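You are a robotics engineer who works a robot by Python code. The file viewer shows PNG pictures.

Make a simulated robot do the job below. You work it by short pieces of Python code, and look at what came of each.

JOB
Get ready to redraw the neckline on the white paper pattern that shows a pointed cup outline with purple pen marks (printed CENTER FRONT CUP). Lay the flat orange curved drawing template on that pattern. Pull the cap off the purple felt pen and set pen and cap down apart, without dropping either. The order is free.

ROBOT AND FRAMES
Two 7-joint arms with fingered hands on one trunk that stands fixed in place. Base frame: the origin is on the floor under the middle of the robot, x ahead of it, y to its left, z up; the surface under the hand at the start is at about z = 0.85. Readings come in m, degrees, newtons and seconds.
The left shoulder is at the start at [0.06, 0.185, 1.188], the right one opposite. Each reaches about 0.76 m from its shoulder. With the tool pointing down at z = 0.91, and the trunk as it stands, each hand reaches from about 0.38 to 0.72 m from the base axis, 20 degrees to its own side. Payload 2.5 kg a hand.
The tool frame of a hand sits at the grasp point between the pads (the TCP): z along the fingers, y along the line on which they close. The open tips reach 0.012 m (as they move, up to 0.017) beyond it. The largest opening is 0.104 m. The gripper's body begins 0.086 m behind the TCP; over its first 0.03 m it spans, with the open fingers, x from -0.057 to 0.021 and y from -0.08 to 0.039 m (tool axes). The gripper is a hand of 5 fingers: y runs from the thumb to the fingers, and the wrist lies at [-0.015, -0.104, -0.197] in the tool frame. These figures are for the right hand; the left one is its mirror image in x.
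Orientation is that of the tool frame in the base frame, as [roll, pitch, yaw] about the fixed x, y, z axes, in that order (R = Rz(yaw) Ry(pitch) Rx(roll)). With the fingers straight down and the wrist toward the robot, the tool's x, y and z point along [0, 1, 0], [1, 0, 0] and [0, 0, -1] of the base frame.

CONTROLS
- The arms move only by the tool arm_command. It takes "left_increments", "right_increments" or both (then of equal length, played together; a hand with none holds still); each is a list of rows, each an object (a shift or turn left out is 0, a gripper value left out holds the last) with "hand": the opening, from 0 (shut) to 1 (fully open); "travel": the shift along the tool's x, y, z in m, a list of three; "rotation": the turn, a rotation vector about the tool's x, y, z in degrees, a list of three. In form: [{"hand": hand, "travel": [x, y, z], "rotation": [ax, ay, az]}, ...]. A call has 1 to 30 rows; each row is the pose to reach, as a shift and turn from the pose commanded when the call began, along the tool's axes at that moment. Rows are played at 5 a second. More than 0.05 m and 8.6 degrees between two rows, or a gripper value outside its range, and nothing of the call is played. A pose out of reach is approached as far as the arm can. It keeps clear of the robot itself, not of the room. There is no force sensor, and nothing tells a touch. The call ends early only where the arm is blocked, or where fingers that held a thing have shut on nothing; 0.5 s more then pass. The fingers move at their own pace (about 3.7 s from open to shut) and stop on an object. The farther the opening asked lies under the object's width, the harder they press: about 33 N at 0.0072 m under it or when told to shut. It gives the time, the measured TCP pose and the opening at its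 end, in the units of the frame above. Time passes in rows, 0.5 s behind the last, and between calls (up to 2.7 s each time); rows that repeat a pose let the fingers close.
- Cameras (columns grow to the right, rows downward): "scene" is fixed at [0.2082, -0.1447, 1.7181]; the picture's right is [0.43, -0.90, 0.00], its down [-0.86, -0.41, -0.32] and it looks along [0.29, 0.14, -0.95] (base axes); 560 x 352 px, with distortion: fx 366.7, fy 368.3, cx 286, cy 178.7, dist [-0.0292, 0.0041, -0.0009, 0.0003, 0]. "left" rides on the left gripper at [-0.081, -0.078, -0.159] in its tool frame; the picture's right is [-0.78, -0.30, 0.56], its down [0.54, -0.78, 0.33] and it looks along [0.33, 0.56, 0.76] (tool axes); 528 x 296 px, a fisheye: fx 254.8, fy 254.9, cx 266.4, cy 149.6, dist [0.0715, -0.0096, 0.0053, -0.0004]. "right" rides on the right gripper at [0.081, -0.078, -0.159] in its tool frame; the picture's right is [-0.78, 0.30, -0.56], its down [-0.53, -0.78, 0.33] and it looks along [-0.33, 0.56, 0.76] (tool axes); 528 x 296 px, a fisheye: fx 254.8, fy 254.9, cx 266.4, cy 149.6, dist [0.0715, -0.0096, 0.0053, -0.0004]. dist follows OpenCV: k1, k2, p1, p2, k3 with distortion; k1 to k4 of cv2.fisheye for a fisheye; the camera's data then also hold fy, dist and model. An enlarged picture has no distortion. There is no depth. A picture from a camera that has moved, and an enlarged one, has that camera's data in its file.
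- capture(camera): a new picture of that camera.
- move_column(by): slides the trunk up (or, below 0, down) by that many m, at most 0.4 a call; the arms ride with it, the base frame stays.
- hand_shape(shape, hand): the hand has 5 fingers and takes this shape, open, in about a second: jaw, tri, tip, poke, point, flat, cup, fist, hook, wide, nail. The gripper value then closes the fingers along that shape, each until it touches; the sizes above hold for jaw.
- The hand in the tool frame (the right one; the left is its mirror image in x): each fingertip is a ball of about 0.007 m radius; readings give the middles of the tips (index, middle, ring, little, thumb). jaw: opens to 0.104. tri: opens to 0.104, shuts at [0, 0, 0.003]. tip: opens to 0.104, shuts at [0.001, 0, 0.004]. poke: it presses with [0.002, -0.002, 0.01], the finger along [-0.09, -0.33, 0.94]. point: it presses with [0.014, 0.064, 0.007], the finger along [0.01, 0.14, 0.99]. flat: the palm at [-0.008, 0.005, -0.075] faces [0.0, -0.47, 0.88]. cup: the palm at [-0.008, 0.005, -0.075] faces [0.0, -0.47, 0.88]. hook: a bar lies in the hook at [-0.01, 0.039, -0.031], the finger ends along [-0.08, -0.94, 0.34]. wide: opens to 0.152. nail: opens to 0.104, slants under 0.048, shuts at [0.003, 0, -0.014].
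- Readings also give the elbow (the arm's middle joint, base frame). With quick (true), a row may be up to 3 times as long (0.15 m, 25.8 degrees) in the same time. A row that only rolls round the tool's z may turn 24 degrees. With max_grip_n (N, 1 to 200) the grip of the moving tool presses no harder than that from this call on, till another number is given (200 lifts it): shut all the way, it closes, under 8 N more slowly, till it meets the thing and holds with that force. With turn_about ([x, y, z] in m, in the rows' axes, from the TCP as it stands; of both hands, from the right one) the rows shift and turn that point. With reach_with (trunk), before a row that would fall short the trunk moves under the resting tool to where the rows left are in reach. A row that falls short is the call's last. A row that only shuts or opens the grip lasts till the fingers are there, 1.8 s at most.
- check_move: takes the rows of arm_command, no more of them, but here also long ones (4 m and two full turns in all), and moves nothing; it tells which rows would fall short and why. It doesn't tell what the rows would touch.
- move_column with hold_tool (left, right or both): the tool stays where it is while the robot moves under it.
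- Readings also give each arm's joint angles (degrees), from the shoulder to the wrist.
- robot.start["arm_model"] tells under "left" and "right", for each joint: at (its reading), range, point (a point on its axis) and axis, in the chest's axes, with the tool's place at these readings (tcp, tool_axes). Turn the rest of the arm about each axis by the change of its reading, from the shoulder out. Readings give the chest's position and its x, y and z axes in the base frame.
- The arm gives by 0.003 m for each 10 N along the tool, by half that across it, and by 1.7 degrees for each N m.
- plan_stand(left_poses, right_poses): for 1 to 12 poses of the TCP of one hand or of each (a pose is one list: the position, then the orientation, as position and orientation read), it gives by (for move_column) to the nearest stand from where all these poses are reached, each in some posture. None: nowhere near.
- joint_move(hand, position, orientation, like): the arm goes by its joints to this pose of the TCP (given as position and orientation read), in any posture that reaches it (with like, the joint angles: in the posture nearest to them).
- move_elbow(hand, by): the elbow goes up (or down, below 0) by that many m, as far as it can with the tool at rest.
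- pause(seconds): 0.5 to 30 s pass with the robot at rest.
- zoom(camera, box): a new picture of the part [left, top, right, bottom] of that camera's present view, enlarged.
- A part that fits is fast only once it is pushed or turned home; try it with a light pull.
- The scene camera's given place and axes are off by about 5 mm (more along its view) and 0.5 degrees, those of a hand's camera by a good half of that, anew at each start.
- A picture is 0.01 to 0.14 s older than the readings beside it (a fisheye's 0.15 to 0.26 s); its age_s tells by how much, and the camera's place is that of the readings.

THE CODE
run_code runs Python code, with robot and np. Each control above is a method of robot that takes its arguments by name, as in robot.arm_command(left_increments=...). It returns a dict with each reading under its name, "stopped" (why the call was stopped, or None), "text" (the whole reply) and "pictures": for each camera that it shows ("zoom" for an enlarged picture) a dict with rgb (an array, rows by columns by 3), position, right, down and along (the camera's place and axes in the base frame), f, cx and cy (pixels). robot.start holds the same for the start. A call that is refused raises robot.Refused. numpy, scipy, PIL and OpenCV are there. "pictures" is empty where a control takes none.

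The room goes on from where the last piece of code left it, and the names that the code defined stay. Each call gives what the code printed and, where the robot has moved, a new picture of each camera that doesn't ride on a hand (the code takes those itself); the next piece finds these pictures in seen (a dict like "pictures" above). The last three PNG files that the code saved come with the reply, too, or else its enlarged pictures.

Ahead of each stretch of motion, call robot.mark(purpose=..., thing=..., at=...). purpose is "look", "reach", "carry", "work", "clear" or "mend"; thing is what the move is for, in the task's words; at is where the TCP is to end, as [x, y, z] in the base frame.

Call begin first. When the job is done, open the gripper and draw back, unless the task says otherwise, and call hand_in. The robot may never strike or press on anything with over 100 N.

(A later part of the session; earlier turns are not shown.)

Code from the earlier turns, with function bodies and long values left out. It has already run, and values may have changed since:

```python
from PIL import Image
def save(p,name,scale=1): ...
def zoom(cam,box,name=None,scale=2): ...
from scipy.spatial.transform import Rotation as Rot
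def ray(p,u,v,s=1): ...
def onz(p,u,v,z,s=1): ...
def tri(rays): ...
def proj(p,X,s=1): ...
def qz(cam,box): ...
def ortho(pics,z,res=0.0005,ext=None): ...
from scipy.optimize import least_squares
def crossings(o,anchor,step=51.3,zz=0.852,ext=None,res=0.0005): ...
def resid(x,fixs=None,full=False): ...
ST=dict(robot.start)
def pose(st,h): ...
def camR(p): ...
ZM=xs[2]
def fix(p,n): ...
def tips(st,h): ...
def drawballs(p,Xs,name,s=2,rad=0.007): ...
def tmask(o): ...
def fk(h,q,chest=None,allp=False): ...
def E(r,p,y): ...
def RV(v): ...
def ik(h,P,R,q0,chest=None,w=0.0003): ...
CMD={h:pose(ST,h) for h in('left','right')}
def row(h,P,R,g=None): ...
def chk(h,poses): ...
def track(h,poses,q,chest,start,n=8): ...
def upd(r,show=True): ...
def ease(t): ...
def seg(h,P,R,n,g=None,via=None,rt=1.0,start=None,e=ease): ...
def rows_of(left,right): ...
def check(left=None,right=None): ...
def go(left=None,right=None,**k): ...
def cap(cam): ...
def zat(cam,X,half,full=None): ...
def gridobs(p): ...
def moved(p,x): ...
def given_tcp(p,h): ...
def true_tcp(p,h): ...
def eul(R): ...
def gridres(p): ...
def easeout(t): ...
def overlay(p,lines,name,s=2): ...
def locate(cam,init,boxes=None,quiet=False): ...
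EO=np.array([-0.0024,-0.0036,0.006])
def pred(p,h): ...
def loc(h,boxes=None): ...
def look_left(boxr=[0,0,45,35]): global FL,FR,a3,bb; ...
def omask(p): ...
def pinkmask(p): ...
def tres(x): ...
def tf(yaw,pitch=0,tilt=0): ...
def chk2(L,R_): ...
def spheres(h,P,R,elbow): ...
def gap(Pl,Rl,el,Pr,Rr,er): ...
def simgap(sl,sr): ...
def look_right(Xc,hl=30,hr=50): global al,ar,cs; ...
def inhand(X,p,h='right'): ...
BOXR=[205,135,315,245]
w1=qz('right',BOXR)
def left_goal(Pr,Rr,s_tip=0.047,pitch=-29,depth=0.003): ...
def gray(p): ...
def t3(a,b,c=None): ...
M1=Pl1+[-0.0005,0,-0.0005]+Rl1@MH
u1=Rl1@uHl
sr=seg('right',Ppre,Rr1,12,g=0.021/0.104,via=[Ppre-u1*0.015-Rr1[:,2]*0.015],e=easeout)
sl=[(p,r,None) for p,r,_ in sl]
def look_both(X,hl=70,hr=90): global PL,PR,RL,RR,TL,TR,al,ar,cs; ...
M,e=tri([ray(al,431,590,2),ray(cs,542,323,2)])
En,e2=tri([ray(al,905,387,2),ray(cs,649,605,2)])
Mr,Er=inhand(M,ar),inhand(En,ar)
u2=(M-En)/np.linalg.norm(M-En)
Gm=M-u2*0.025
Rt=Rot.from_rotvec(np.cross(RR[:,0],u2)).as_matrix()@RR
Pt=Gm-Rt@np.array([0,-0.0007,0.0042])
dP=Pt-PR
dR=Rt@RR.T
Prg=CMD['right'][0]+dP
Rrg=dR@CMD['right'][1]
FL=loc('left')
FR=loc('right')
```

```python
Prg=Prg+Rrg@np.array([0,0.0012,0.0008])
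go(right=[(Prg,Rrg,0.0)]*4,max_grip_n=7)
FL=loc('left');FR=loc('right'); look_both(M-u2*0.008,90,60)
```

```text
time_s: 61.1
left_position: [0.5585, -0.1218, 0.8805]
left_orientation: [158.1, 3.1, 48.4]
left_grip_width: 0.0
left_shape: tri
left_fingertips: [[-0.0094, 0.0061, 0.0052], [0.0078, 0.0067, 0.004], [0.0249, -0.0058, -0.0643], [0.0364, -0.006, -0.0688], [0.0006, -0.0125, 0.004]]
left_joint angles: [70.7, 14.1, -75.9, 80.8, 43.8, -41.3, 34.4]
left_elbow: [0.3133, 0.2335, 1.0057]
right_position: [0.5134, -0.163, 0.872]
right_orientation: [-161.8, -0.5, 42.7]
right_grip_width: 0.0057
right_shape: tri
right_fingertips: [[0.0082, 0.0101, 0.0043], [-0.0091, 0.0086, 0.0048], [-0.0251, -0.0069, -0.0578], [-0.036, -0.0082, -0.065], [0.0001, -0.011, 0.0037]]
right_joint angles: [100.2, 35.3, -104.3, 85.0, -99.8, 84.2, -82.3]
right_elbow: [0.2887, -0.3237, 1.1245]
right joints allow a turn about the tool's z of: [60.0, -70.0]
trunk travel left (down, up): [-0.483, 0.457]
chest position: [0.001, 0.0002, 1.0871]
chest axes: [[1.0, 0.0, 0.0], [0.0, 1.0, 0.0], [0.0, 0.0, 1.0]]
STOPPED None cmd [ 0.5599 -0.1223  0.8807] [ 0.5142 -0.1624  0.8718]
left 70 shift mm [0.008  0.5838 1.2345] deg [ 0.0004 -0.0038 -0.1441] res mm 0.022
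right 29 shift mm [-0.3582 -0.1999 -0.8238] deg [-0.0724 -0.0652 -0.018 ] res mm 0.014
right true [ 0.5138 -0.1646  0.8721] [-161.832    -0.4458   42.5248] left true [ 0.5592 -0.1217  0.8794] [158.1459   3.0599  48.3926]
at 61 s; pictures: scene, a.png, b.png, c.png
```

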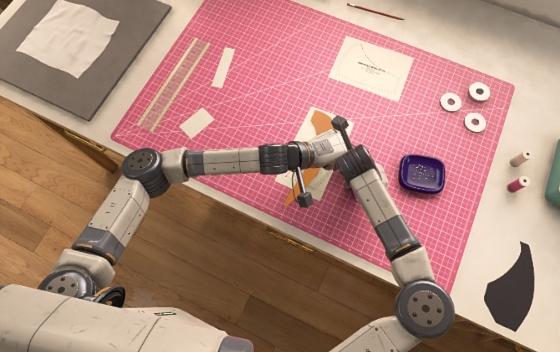

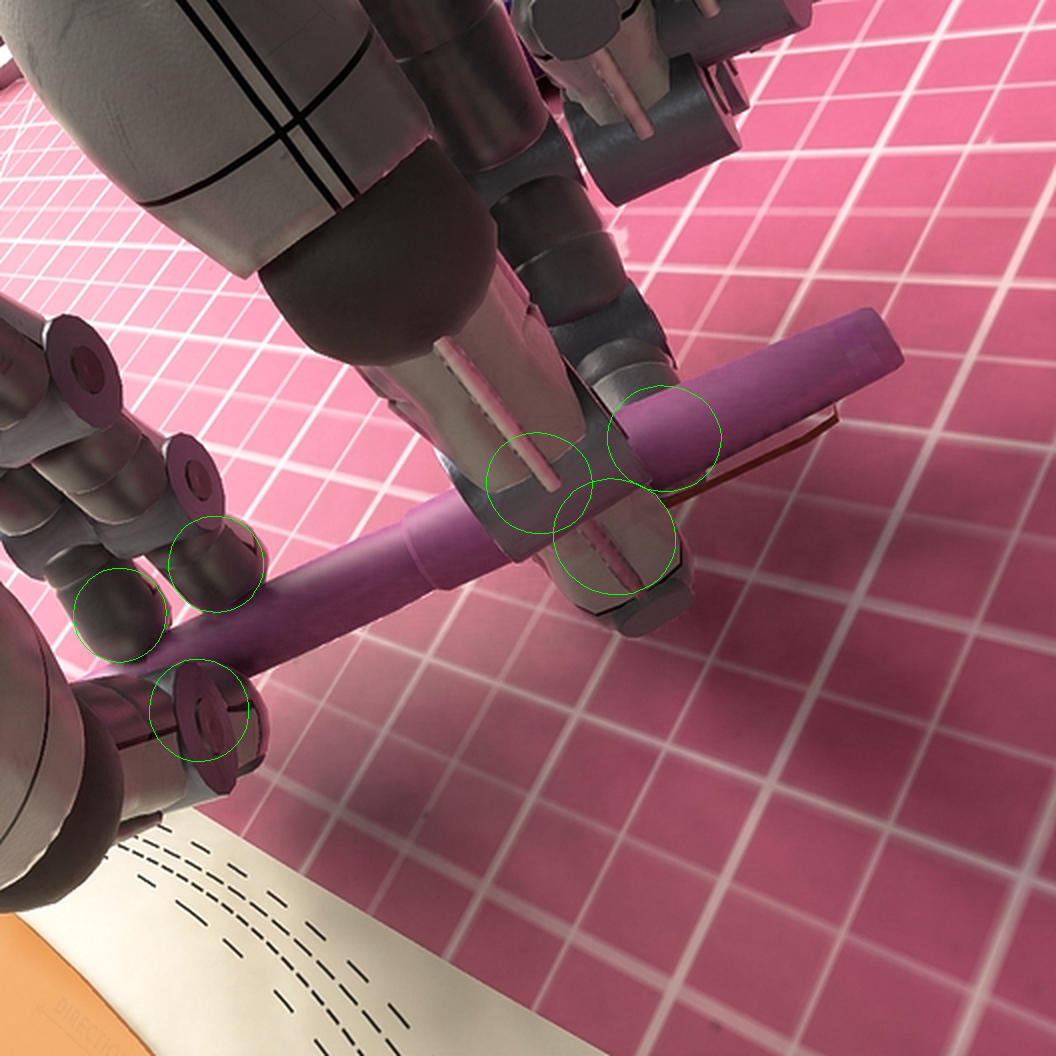

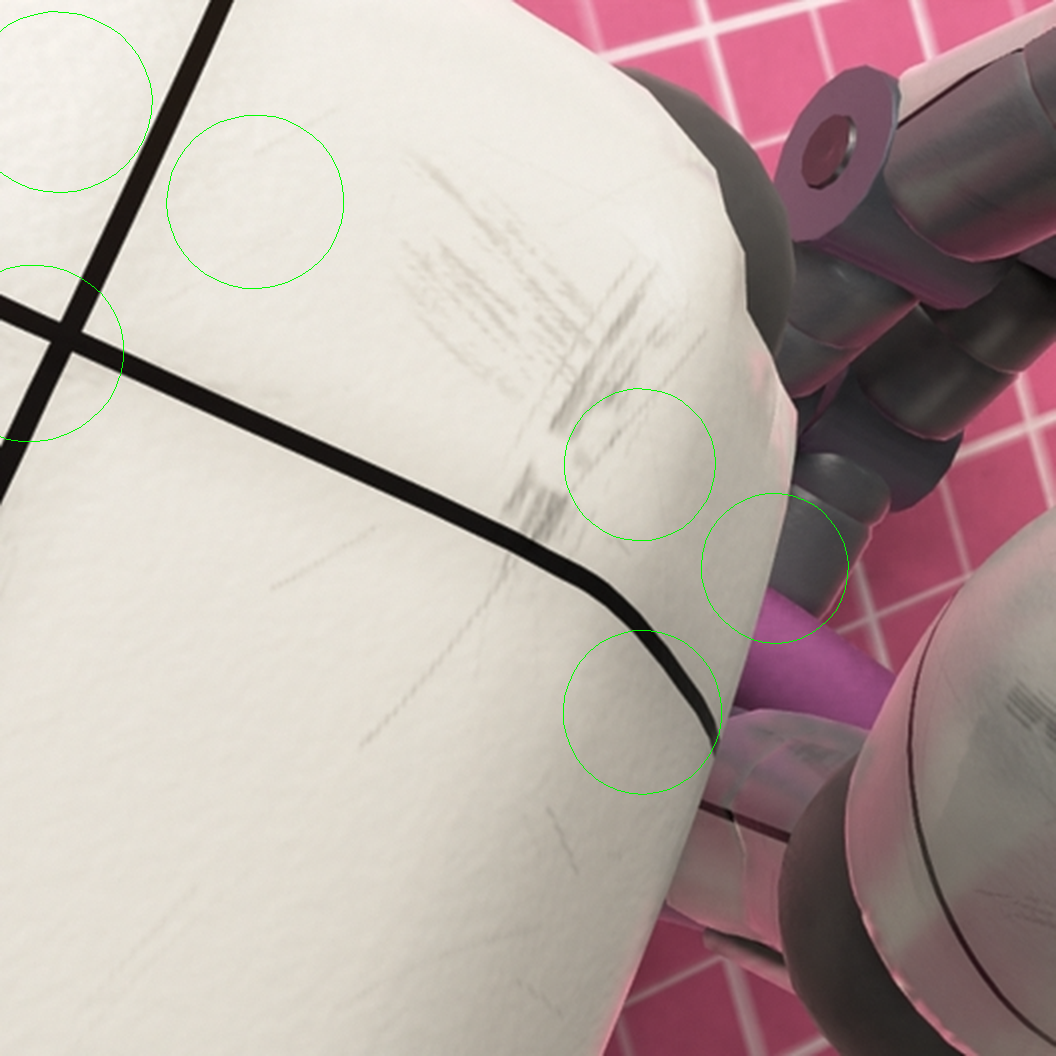

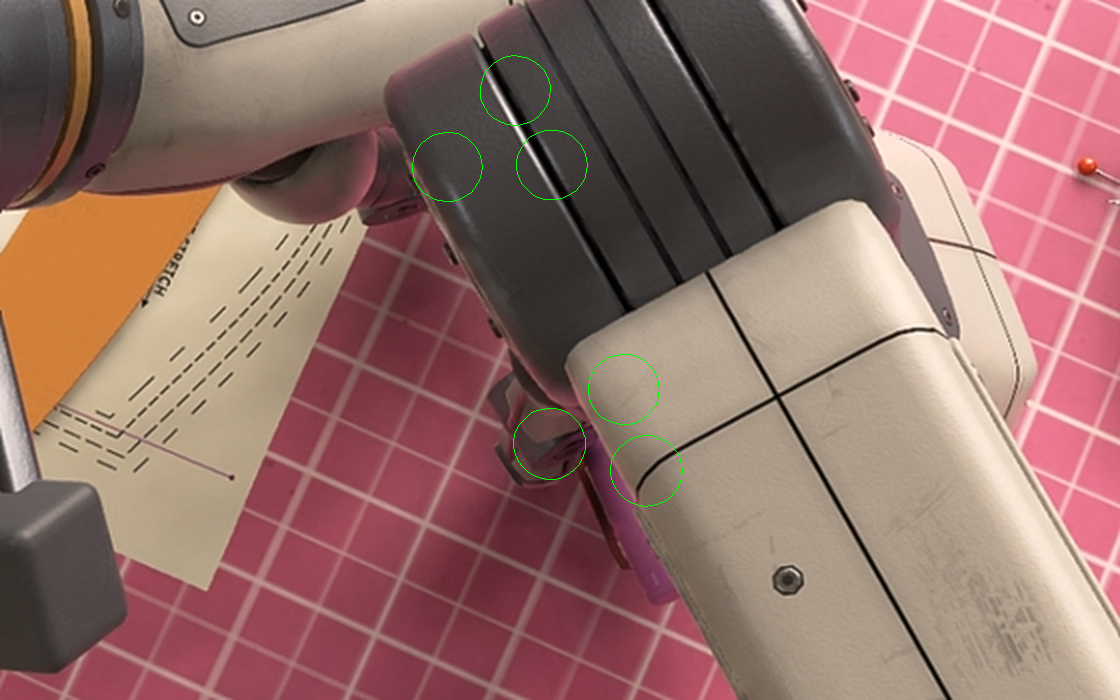

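```python
go(right=[(Prg,Rrg,0.0)]*3,max_grip_n=12)
FL=loc('left');FR=loc('right'); look_both(M-u2*0.025,55,60)
w2=qz('right',BOXR); Image.fromarray(np.hstack([w1['rgb'],w2['rgb']]).astype(np.uint8)).save('b.png')
```

```text
time_s: 62.0
left_position: [0.5587, -0.1216, 0.8806]
left_orientation: [157.9, 3.0, 48.4]
left_grip_width: 0.0
left_shape: tri
left_fingertips: [[-0.0098, 0.0057, 0.0051], [0.0078, 0.0067, 0.004], [0.0249, -0.0058, -0.0643], [0.0364, -0.006, -0.0688], [0.0002, -0.0142, 0.0043]]
left_joint angles: [70.7, 14.1, -75.9, 80.8, 43.8, -41.4, 34.4]
left_elbow: [0.3133, 0.2335, 1.0057]
right_position: [0.5133, -0.163, 0.8718]
right_orientation: [-161.8, -0.5, 42.6]
right_grip_width: 0.0058
right_shape: tri
right_fingertips: [[0.009, 0.0092, 0.0041], [-0.0093, 0.0067, 0.0025], [-0.0257, -0.0051, -0.0635], [-0.0372, -0.0054, -0.07], [-0.0005, -0.0102, 0.0019]]
right_joint angles: [100.2, 35.3, -104.3, 85.1, -99.8, 84.2, -82.2]
right_elbow: [0.2887, -0.3245, 1.1232]
right joints allow a turn about the tool's z of: [60.0, -70.0]
trunk travel left (down, up): [-0.483, 0.457]
chest position: [0.001, 0.0002, 1.0871]
chest axes: [[1.0, 0.0, 0.0], [0.0, 1.0, 0.0], [0.0, 0.0, 1.0]]
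STOPPED None cmd [ 0.5599 -0.1223  0.8807] [ 0.5142 -0.1624  0.8718]
left 68 shift mm [0.0509 0.579  1.3137] deg [-0.0219 -0.0343 -0.1486] res mm 0.022
right 29 shift mm [-0.3145 -0.034  -0.7267] deg [-0.0734 -0.04    0.0029] res mm 0.015
right true [ 0.5136 -0.1645  0.8719] [-161.8005   -0.4226   42.5189] left true [ 0.5594 -0.1214  0.8796] [158.1136   3.0909  48.453 ]
at 62 s; pictures: scene, a.png, c.png, b.png
```

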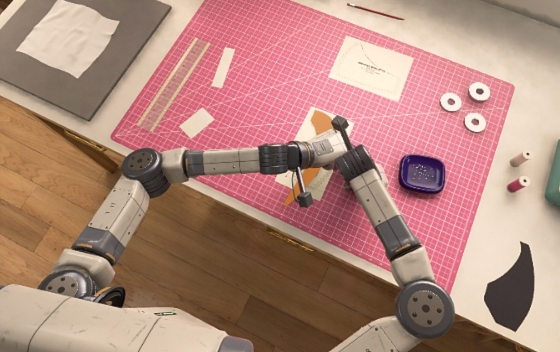

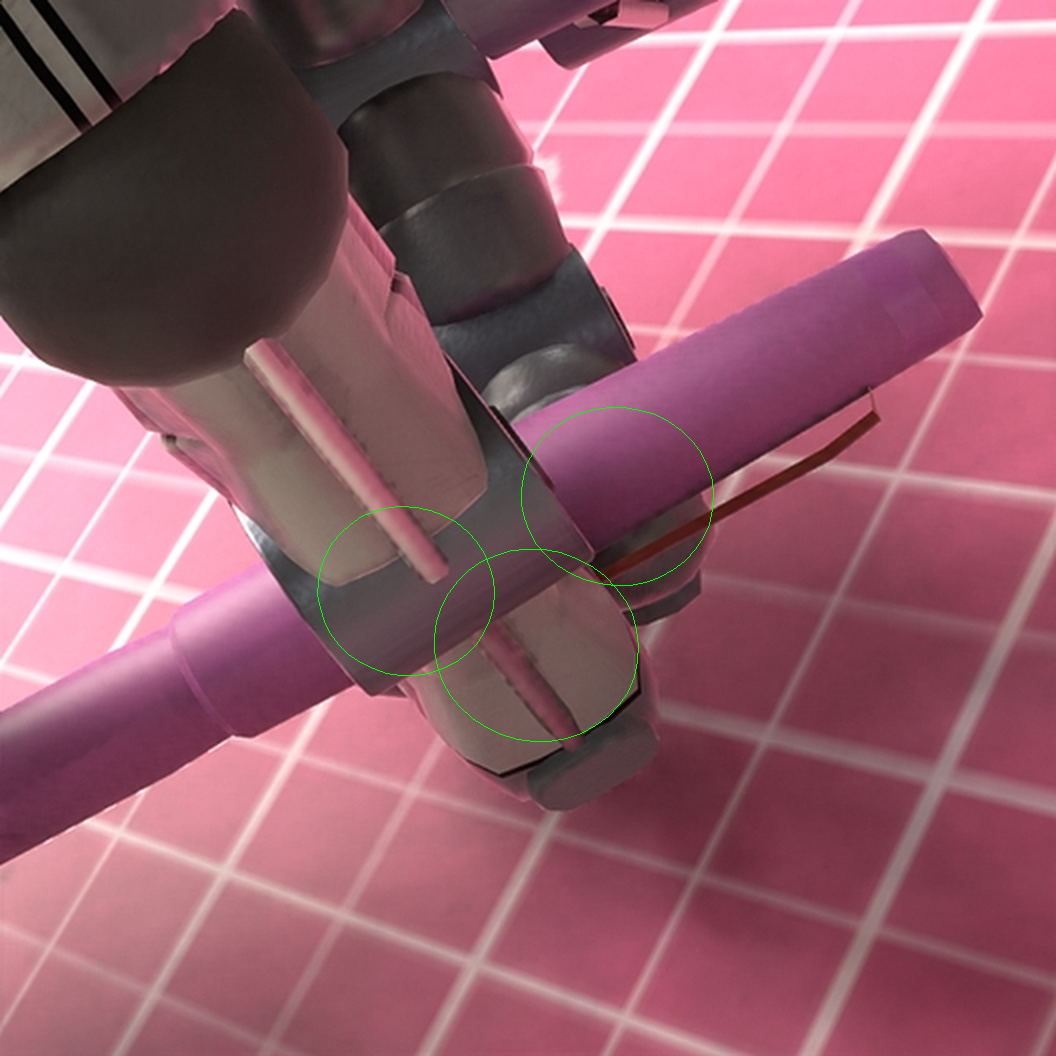

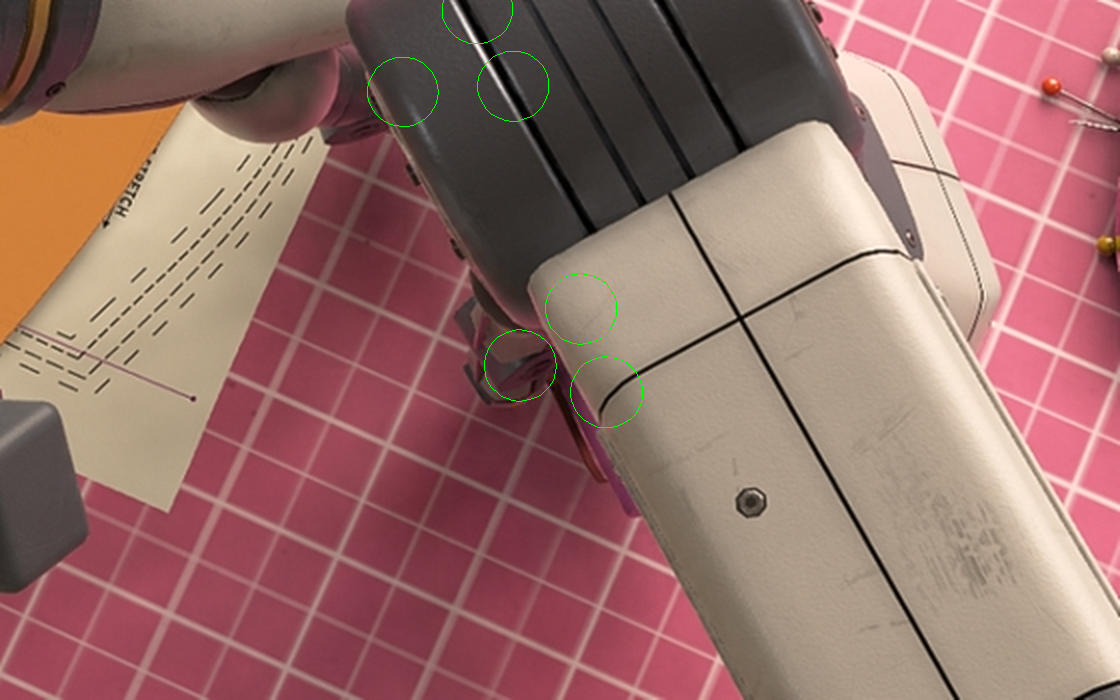

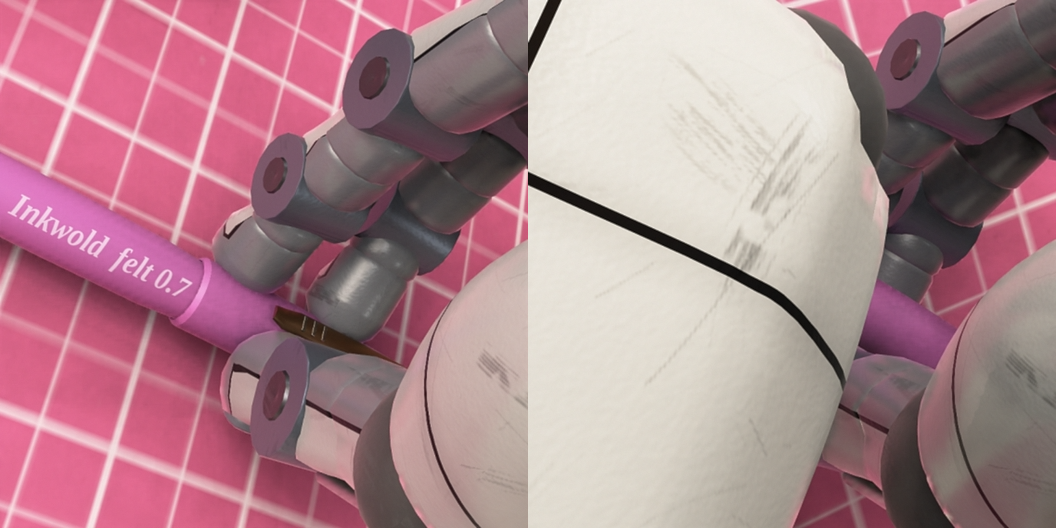

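```python
def plane(p,a,b,s=2):
    o,d1=ray(p,*a,s); _,d2=ray(p,*b,s); n=np.cross(d1,d2); return o,n/np.linalg.norm(n)
w2f=FR(w2)
o,n=plane(w2f,(351,279),(428,340),1)
for a_,r_ in (((200,688),0.00565),((952,272),0.005)):
    oo,d=ray(al,*a_,2)
    for sg in (1,-1):
        t=((o-oo)@n+sg*r_)/(d@n); X_=oo+d*t; print(sg,X_,inhand(X_,ar),inhand(X_,al,'left'))
En2,e=tri([ray(al,952,272,2),ray(cs,640,511,2)]); print(En2,e,inhand(En2,ar))
a6=FL(qz('left',[215,130,345,260])); drawballs(a6,TL,'a.png')
c6=fix(zat('scene',M+u2*0.03,60),'scene'); save(c6,'c.png',2)
save(cap('right'),'b.png',2)
```

```text
1 [ 0.5358 -0.1536  0.8719] [0.0279 0.0076 0.004 ] [-0.0347 -0.003   0.0156]
-1 [ 0.5516 -0.1614  0.8546] [0.0342 0.0286 0.0154] [-0.0291  0.0064  0.0378]
1 [ 0.4819 -0.189   0.8904] [-0.0356 -0.0082 -0.0108] [-0.0978 -0.013  -0.0047]
-1 [ 0.4896 -0.1999  0.8773] [-0.0374  0.0085 -0.0025] [-0.1001 -0.0059  0.0125]
[ 0.4844 -0.1927  0.8859] [0.0002 0.0002] [-0.0363 -0.0025 -0.0079]
at 62 s; pictures: a.png, c.png, b.png
```

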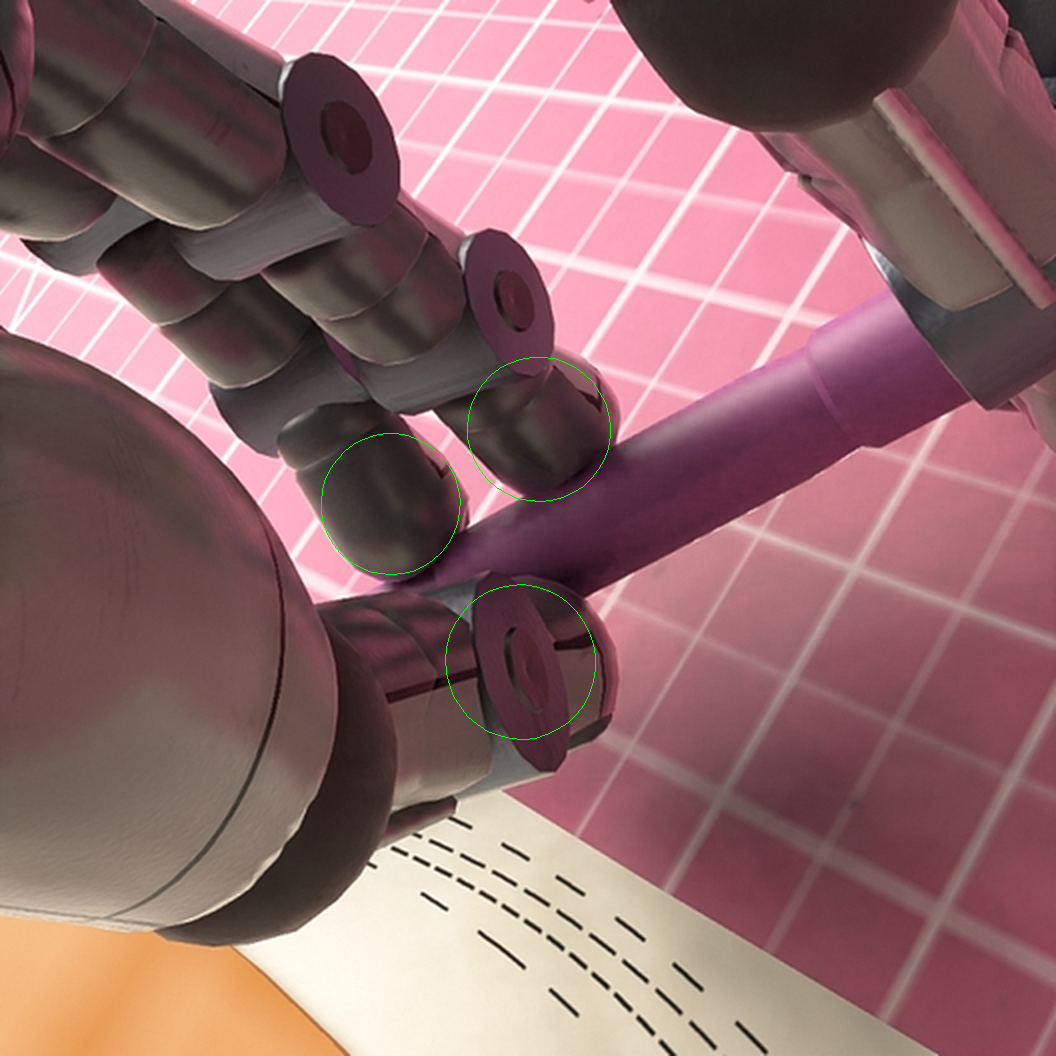

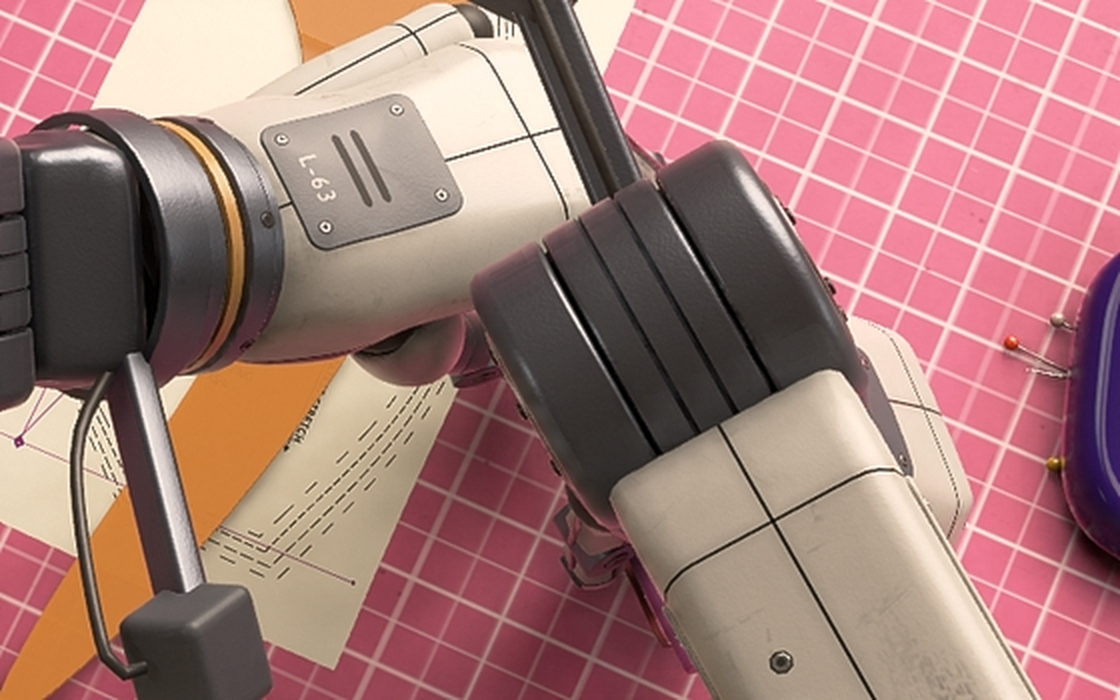

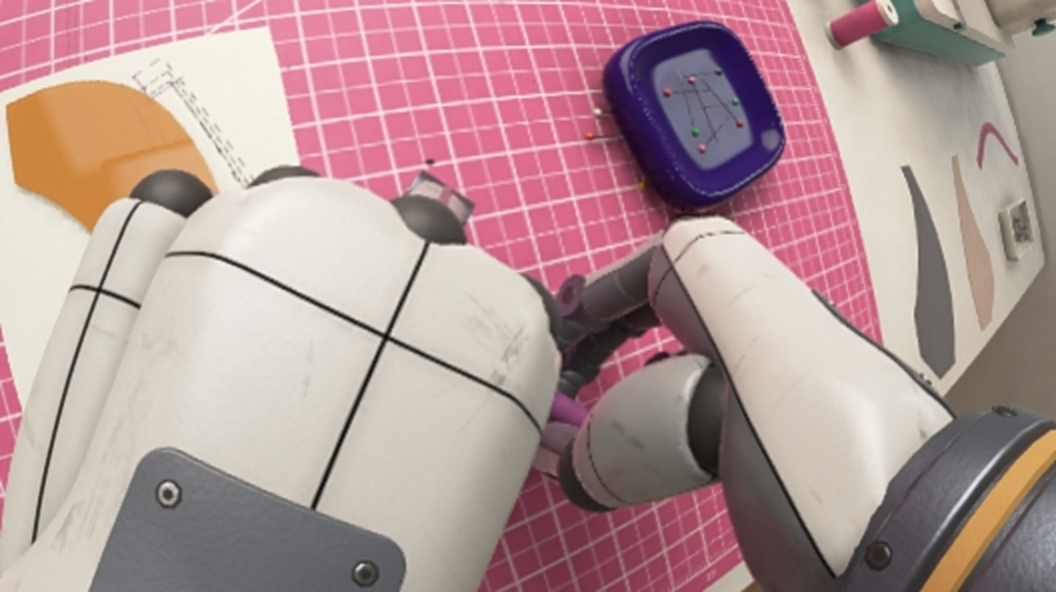

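```python
def onx(p,h,uv,x,s=2):
    P,R=true_tcp(p,h); o,d=ray(p,*uv,s); o=R.T@(o-P); d=R.T@d; return o+d*(x-o[0])/d[0]
for x in (-0.007,-0.009): print('L thumb IP',onx(a6,'left',(528,668),x))
for x in (-0.015,-0.018): print('L idx DIP',onx(a6,'left',(514,300),x),'PIP',onx(a6,'left',(349,138),x-0.003))
print('L idx ball',onx(a6,'left',(548,425),-0.0095),'mid',onx(a6,'left',(397,508),0.008),'thumb',onx(a6,'left',(541,654),0.0))
print('barrel step',onx(a6,'left',(462,605),0.0075),'mouth',onx(a6,'left',(833,395),-0.037))
ml=onx(a6,'left',(833,395),-0.037); el_=inhand(En2,al,'left'); print(el_,np.linalg.norm(ml-el_))
o,d=ray(al,200,688,2)
for t in np.arange(0.186,0.196,0.001):
    X_=o+d*t; print(round(t,3),inhand(X_,al,'left'),inhand(X_,ar),np.linalg.norm(X_-En2).round(4))
```

```text
L thumb IP [-0.007  -0.0203 -0.0094]
L thumb IP [-0.009  -0.0219 -0.0135]
L idx DIP [-0.015   0.0158 -0.0011] PIP [-0.018   0.0216 -0.0298]
L idx DIP [-0.018   0.0114 -0.0085] PIP [-0.021   0.0167 -0.0361]
L idx ball [-0.0095  0.0072  0.0084] mid [0.008  0.0066 0.0053] thumb [ 0.     -0.0129  0.0086]
barrel step [ 0.0075 -0.0035  0.0109] mouth [-0.037  -0.0056  0.0077]
[-0.0987 -0.0107  0.0012] 0.062280142470521854
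0.186 [-0.0354 -0.0042  0.0128] [0.0271 0.0049 0.0025] 0.0647
0.187 [-0.0352 -0.0038  0.0137] [0.0274 0.0058 0.003 ] 0.0652
0.188 [-0.0349 -0.0034  0.0146] [0.0276 0.0066 0.0035] 0.0656
0.189 [-0.0347 -0.003   0.0155] [0.0279 0.0075 0.0039] 0.0661
0.19 [-0.0345 -0.0027  0.0164] [0.0281 0.0084 0.0044] 0.0665
0.191 [-0.0343 -0.0023  0.0173] [0.0284 0.0092 0.0049] 0.067
0.192 [-0.034  -0.0019  0.0182] [0.0286 0.0101 0.0053] 0.0675
0.193 [-0.0338 -0.0015  0.0191] [0.0289 0.0109 0.0058] 0.068
0.194 [-0.0336 -0.0011  0.02  ] [0.0291 0.0118 0.0062] 0.0685
0.195 [-0.0333 -0.0008  0.0209] [0.0294 0.0126 0.0067] 0.069
0.196 [-0.0331 -0.0004  0.0218] [0.0297 0.0135 0.0072] 0.0695
at 62 s; pictures: none, as the robot has not moved
```

```python
Mw=PL+RL@np.array([-0.0375,-0.0063,0.0062]); up=(Mw-En2)/np.linalg.norm(Mw-En2); print(up)
BOXL=[225,100,385,260]
p0=qz('left',BOXL); r0=qz('right',BOXR)
P0l,R0l=CMD['left']
robot.mark(purpose='work',thing='cap of the purple felt pen (pull it off)',at=(P0l+up*0.006).tolist())
go(left=[(P0l+up*d,R0l,0.0) for d in (0.0005,0.002,0.004,0.0055,0.006)],max_grip_n=9)
p1=qz('left',BOXL); r1=qz('right',BOXR)
Image.fromarray(np.vstack([np.hstack([p0['rgb'],p1['rgb']]),np.hstack([r0['rgb'],r1['rgb']])]).astype(np.uint8)).save('a.png')
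save(p1,'b.png',2)
```

```text
[ 0.7292  0.6766 -0.1023]
time_s: 63.5
left_position: [0.5641, -0.1183, 0.88]
left_orientation: [157.9, 3.0, 48.4]
left_grip_width: 0.0
left_shape: tri
left_fingertips: [[-0.0105, 0.0073, 0.0046], [0.0086, 0.0065, 0.0027], [0.0247, -0.0037, -0.0648], [0.0371, -0.0046, -0.0703], [0.0007, -0.0124, 0.0036]]
left_joint angles: [71.0, 14.2, -75.9, 79.4, 45.3, -40.5, 32.9]
left_elbow: [0.3116, 0.2339, 1.0065]
right_position: [0.5134, -0.1629, 0.8717]
right_orientation: [-161.8, -0.4, 42.6]
right_grip_width: 0.0041
right_shape: tri
right_fingertips: [[0.0087, 0.0063, 0.0026], [-0.0086, 0.0042, 0.0024], [-0.0252, -0.0044, -0.0648], [-0.0376, -0.0059, -0.0711], [0.0001, -0.0063, 0.001]]
right_joint angles: [100.2, 35.3, -104.3, 85.0, -99.8, 84.2, -82.2]
right_elbow: [0.2887, -0.3245, 1.1232]
left joints allow a turn about the tool's z of: [10.0, -70.0]
trunk travel left (down, up): [-0.483, 0.457]
chest position: [0.001, 0.0002, 1.0871]
chest axes: [[1.0, 0.0, 0.0], [0.0, 1.0, 0.0], [0.0, 0.0, 1.0]]
STOPPED None cmd [ 0.5643 -0.1182  0.8801] [ 0.5142 -0.1624  0.8718]
at 63 s; pictures: scene, a.png, b.png
```

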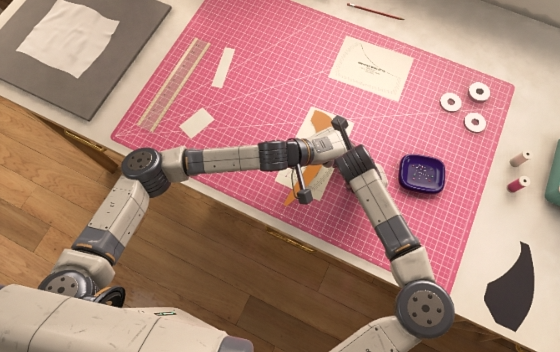

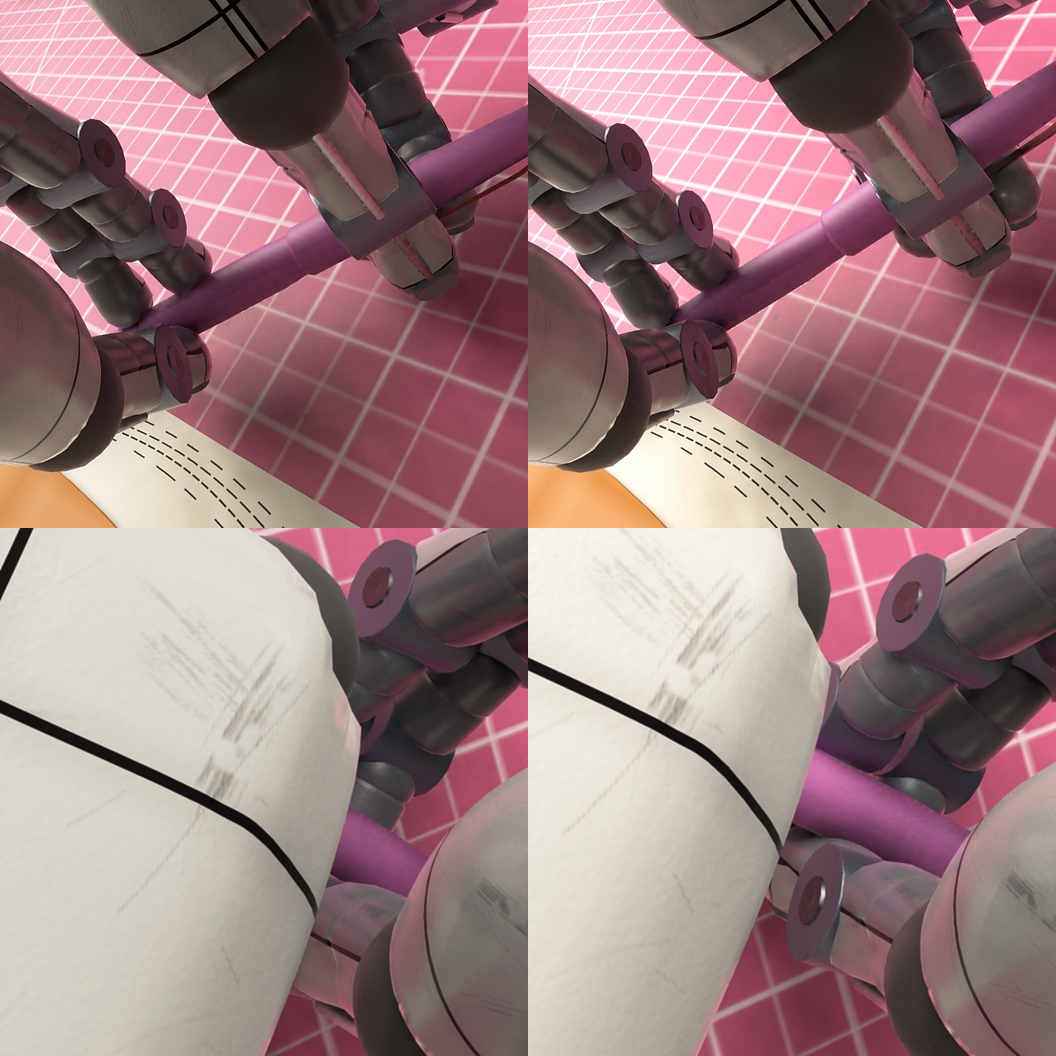

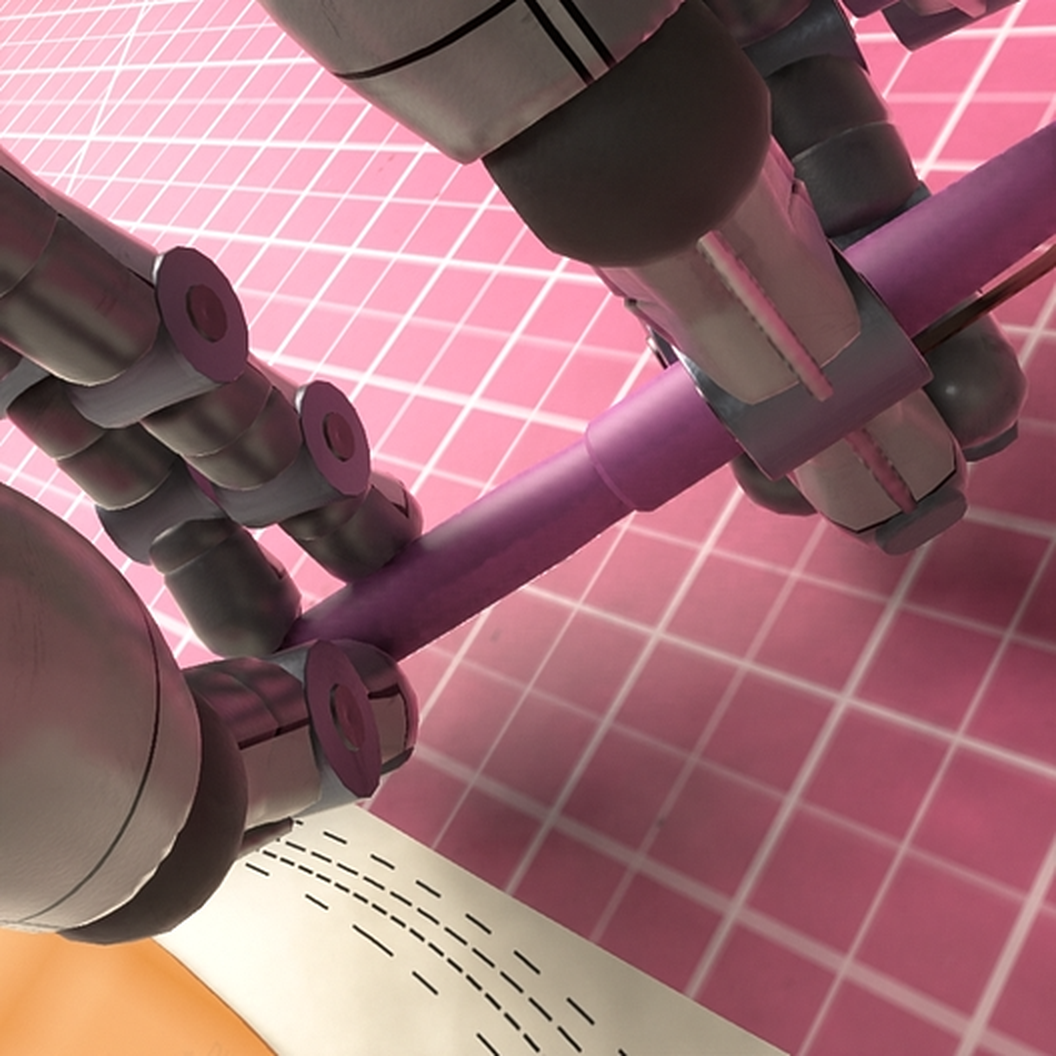

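```python
FL=loc('left');FR=loc('right'); look_both(Mw-up*0.008+[0,0,0.004],95,60)
```

```text
left 67 shift mm [-1.252  -0.1443  1.0623] deg [-0.0538 -0.123  -0.0562] res mm 0.021
right 31 shift mm [-0.4243  0.11   -0.592 ] deg [-0.0425 -0.0969  0.0265] res mm 0.019
right true [ 0.5138 -0.1642  0.8718] [-161.8394   -0.4839   42.5261] left true [ 0.565  -0.1182  0.879 ] [158.1421   3.156   48.4799]
at 63 s; pictures: a.png, b.png, c.png
```

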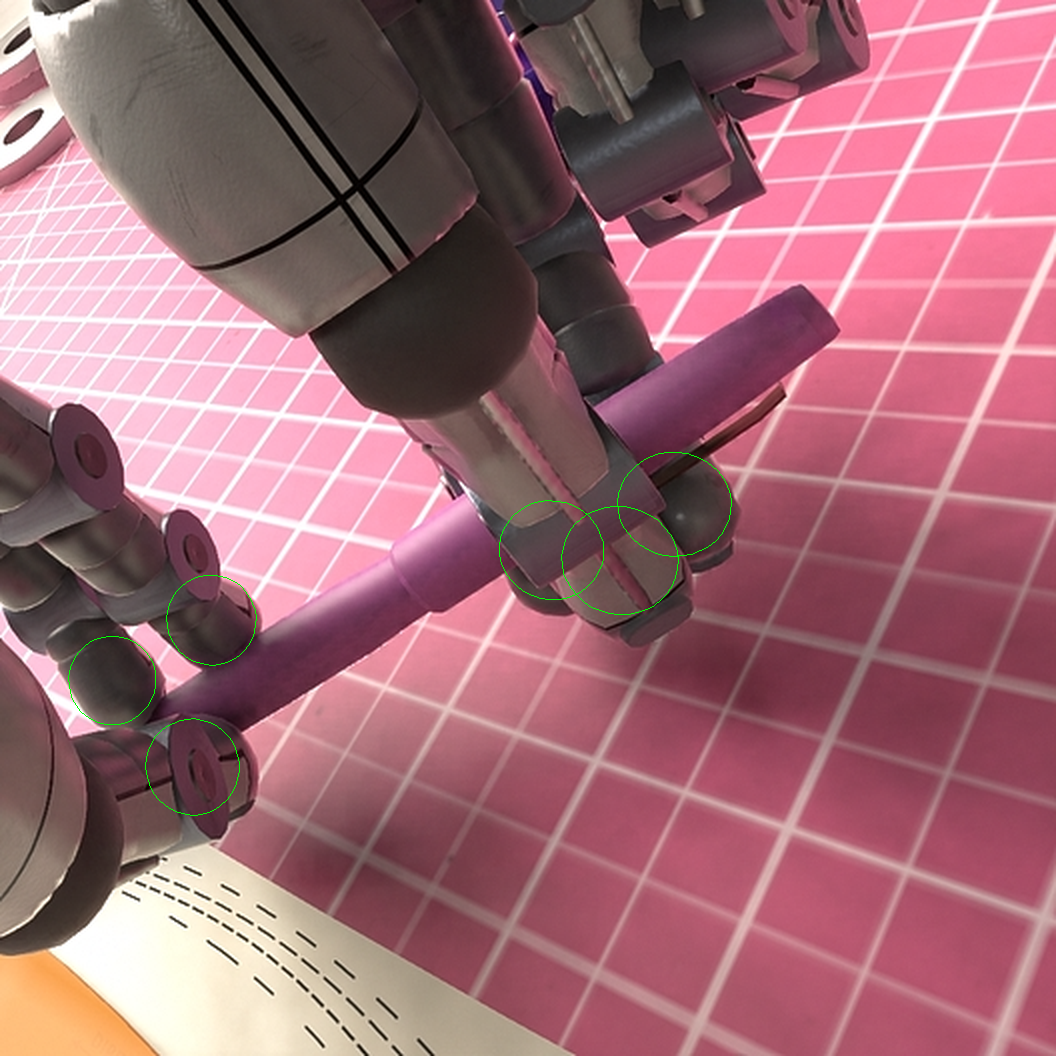

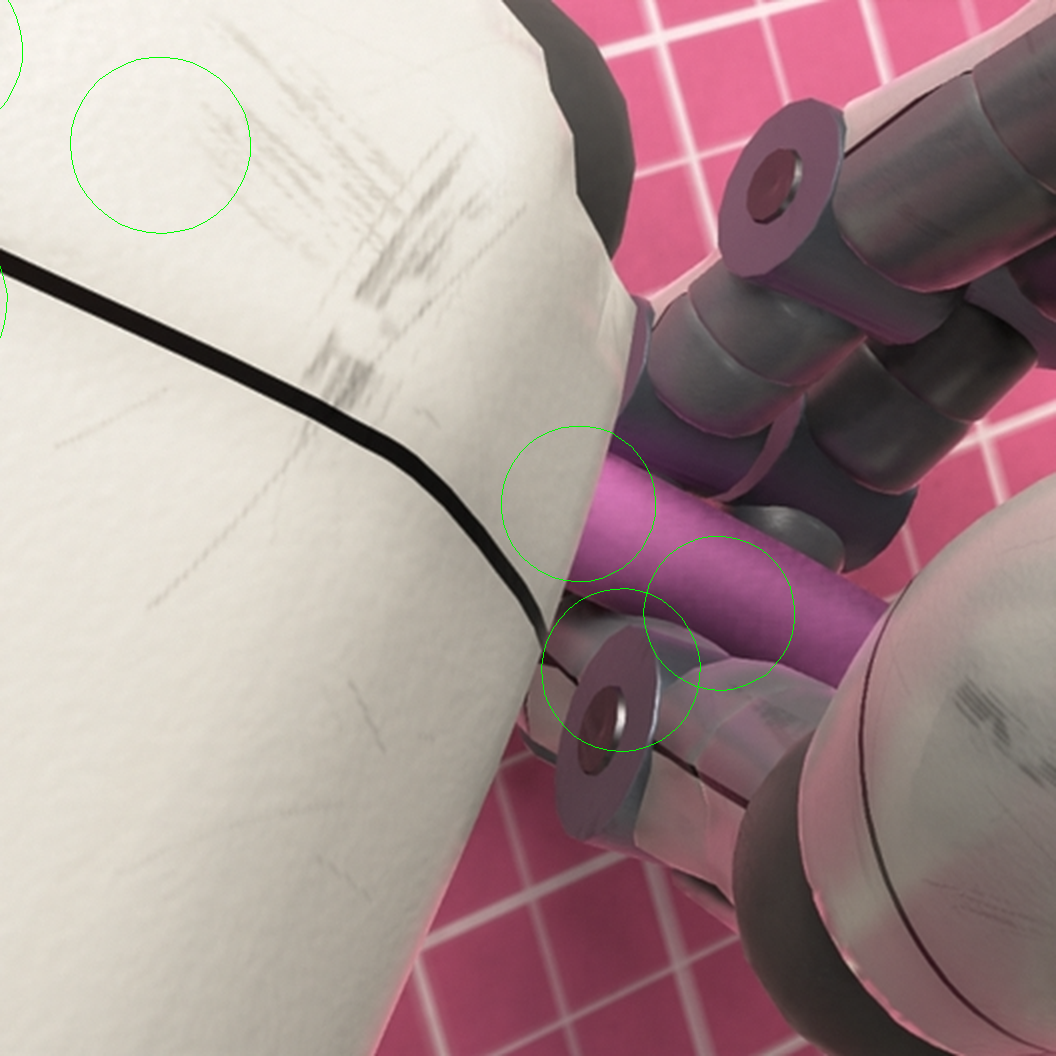

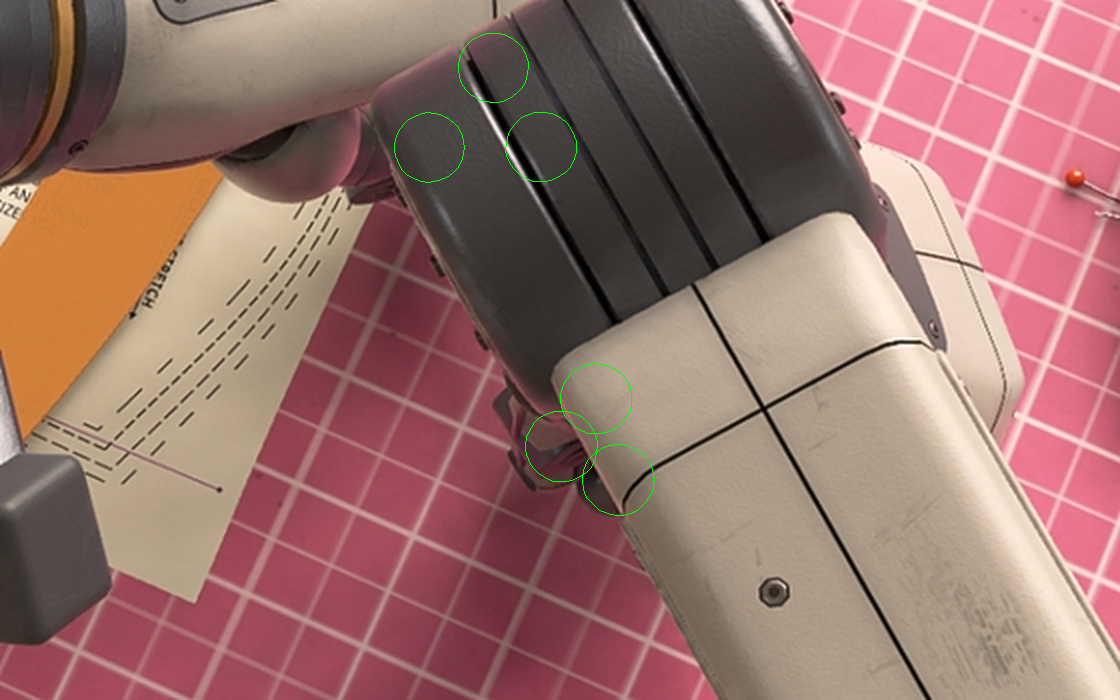

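```python
def rad(s): return np.interp(s,[-0.061,-0.052,-0.04,-0.025,-0.0001,0.0,0.012,0.0439,0.044,0.07,0.08,0.098],[0.0041,0.0047,0.0054,0.00575,0.00575,0.0051,0.0055,0.0055,0.005,0.0046,0.0038,0.0005])
def fitpen(sil,pts_,M0,u0):
    rs=[ray(p,*a,2) for p,a in sil]; rp=[(ray(p,*a,2),s_) for p,a,s_ in pts_]
    def mk(x): return x[:3],np.array([np.cos(x[4])*np.cos(x[3]),np.cos(x[4])*np.sin(x[3]),np.sin(x[4])])
    def f(x):
        M_,u_=mk(x); out=[]
        for o,d in rs:
            n=np.cross(u_,d); nn=np.linalg.norm(n); s_=np.cross(o-M_,d)@n/nn**2
            out.append(abs((o-M_)@n)/nn-rad(s_))
        for (o,d),s_ in rp: out+=list(np.cross(M_+u_*s_-o,d))
        return np.array(out)*1000
    s=least_squares(f,np.r_[M0,np.arctan2(u0[1],u0[0]),np.arcsin(u0[2])],x_scale=[.001]*3+[.02]*2)
    M_,u_=mk(s.x); print('mouth',M_,'yaw,pitch',np.degrees(s.x[3:]),'res',np.abs(s.fun).max().round(2)); return M_,u_
def at_x(M_,u_,p,h,x=0):
    a=inhand(M_,p,h); d=inhand(M_+u_,p,h)-a; s_=(x-a[0])/d[0]; return a+d*s_,round(s_,4),d
M3,u3=fitpen([(ar,(612,450)),(ar,(720,504)),(ar,(885,603)),(ar,(568,588)),(al,(300,613)),(al,(340,673)),(al,(440,512)),(al,(490,583)),(al,(700,340)),(al,(740,396))],[(al,(415,583),0),(al,(822,310),-0.061)],Mw+[0.003,0.003,0.004],up+[0,0,-0.08])
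print('right',at_x(M3,u3,ar,'right'),'\nleft',at_x(M3,u3,al,'left')); print('tip',M3+u3*0.098-[0,0,ZM])
```

```text
mouth [ 0.5322 -0.1515  0.8822] yaw,pitch [ 44.954  -11.0603] res 1.23
right (array([ 0.    ,  0.0001, -0.0101]), np.float64(-0.0269), array([0.9789, 0.0229, 0.2031])) 
left (array([ 0.    , -0.0046,  0.0101]), np.float64(0.0427), array([0.9886, 0.0048, 0.1502]))
tip [ 0.6002 -0.0836  0.0055]
at 63 s; pictures: none, as the robot has not moved
```

```python
robot.mark(purpose='mend',thing='purple felt pen (grip the barrel anew)',at=CMD['left'][0].tolist())
gl=0.019/0.104
go(left=[(*CMD['left'],gl)]*3,right=[(*CMD['right'],0.0)]*3,max_grip_n=5)
FL=loc('left');FR=loc('right'); look_both(M3,105,60)
```

```text
time_s: 65.1
left_position: [0.5639, -0.1184, 0.8797]
left_orientation: [158.2, 3.1, 48.4]
left_grip_width: 0.0205
left_shape: tri
left_fingertips: [[-0.0096, 0.0174, 0.0048], [0.0092, 0.0159, 0.0029], [0.0253, -0.0064, -0.056], [0.0375, -0.0076, -0.0617], [0.0006, -0.0196, 0.0025]]
left_joint angles: [71.0, 14.2, -75.9, 79.4, 45.2, -40.4, 32.8]
left_elbow: [0.3116, 0.2339, 1.0065]
right_position: [0.5135, -0.163, 0.8721]
right_orientation: [-161.8, -0.5, 42.7]
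right_grip_width: 0.0011
right_shape: tri
right_fingertips: [[0.0092, 0.0057, 0.004], [-0.0082, 0.0051, 0.0029], [-0.0247, -0.0045, -0.0609], [-0.0368, -0.0072, -0.0668], [-0.0009, -0.0077, 0.0014]]
right_joint angles: [100.2, 35.3, -104.3, 85.0, -99.8, 84.2, -82.2]
right_elbow: [0.2895, -0.3248, 1.1251]
left joints allow a turn about the tool's z of: [10.0, -70.0]
right joints allow a turn about the tool's z of: [60.0, -70.0]
trunk travel left (down, up): [-0.483, 0.457]
chest position: [0.001, 0.0002, 1.0871]
chest axes: [[1.0, 0.0, 0.0], [0.0, 1.0, 0.0], [0.0, 0.0, 1.0]]
STOPPED None cmd [ 0.5643 -0.1182  0.8801] [ 0.5142 -0.1624  0.8718]
left 67 shift mm [-1.2806 -0.1175  1.1353] deg [-0.0429 -0.1253 -0.0486] res mm 0.024
right 31 shift mm [-0.4733 -0.1218 -0.7274] deg [-0.0586 -0.0784  0.0047] res mm 0.015
right true [ 0.5138 -0.1644  0.8721] [-161.8543   -0.4862   42.5513] left true [ 0.5649 -0.1182  0.8788] [158.1555   3.066   48.4151]
at 65 s; pictures: scene, a.png, b.png, c.png
```

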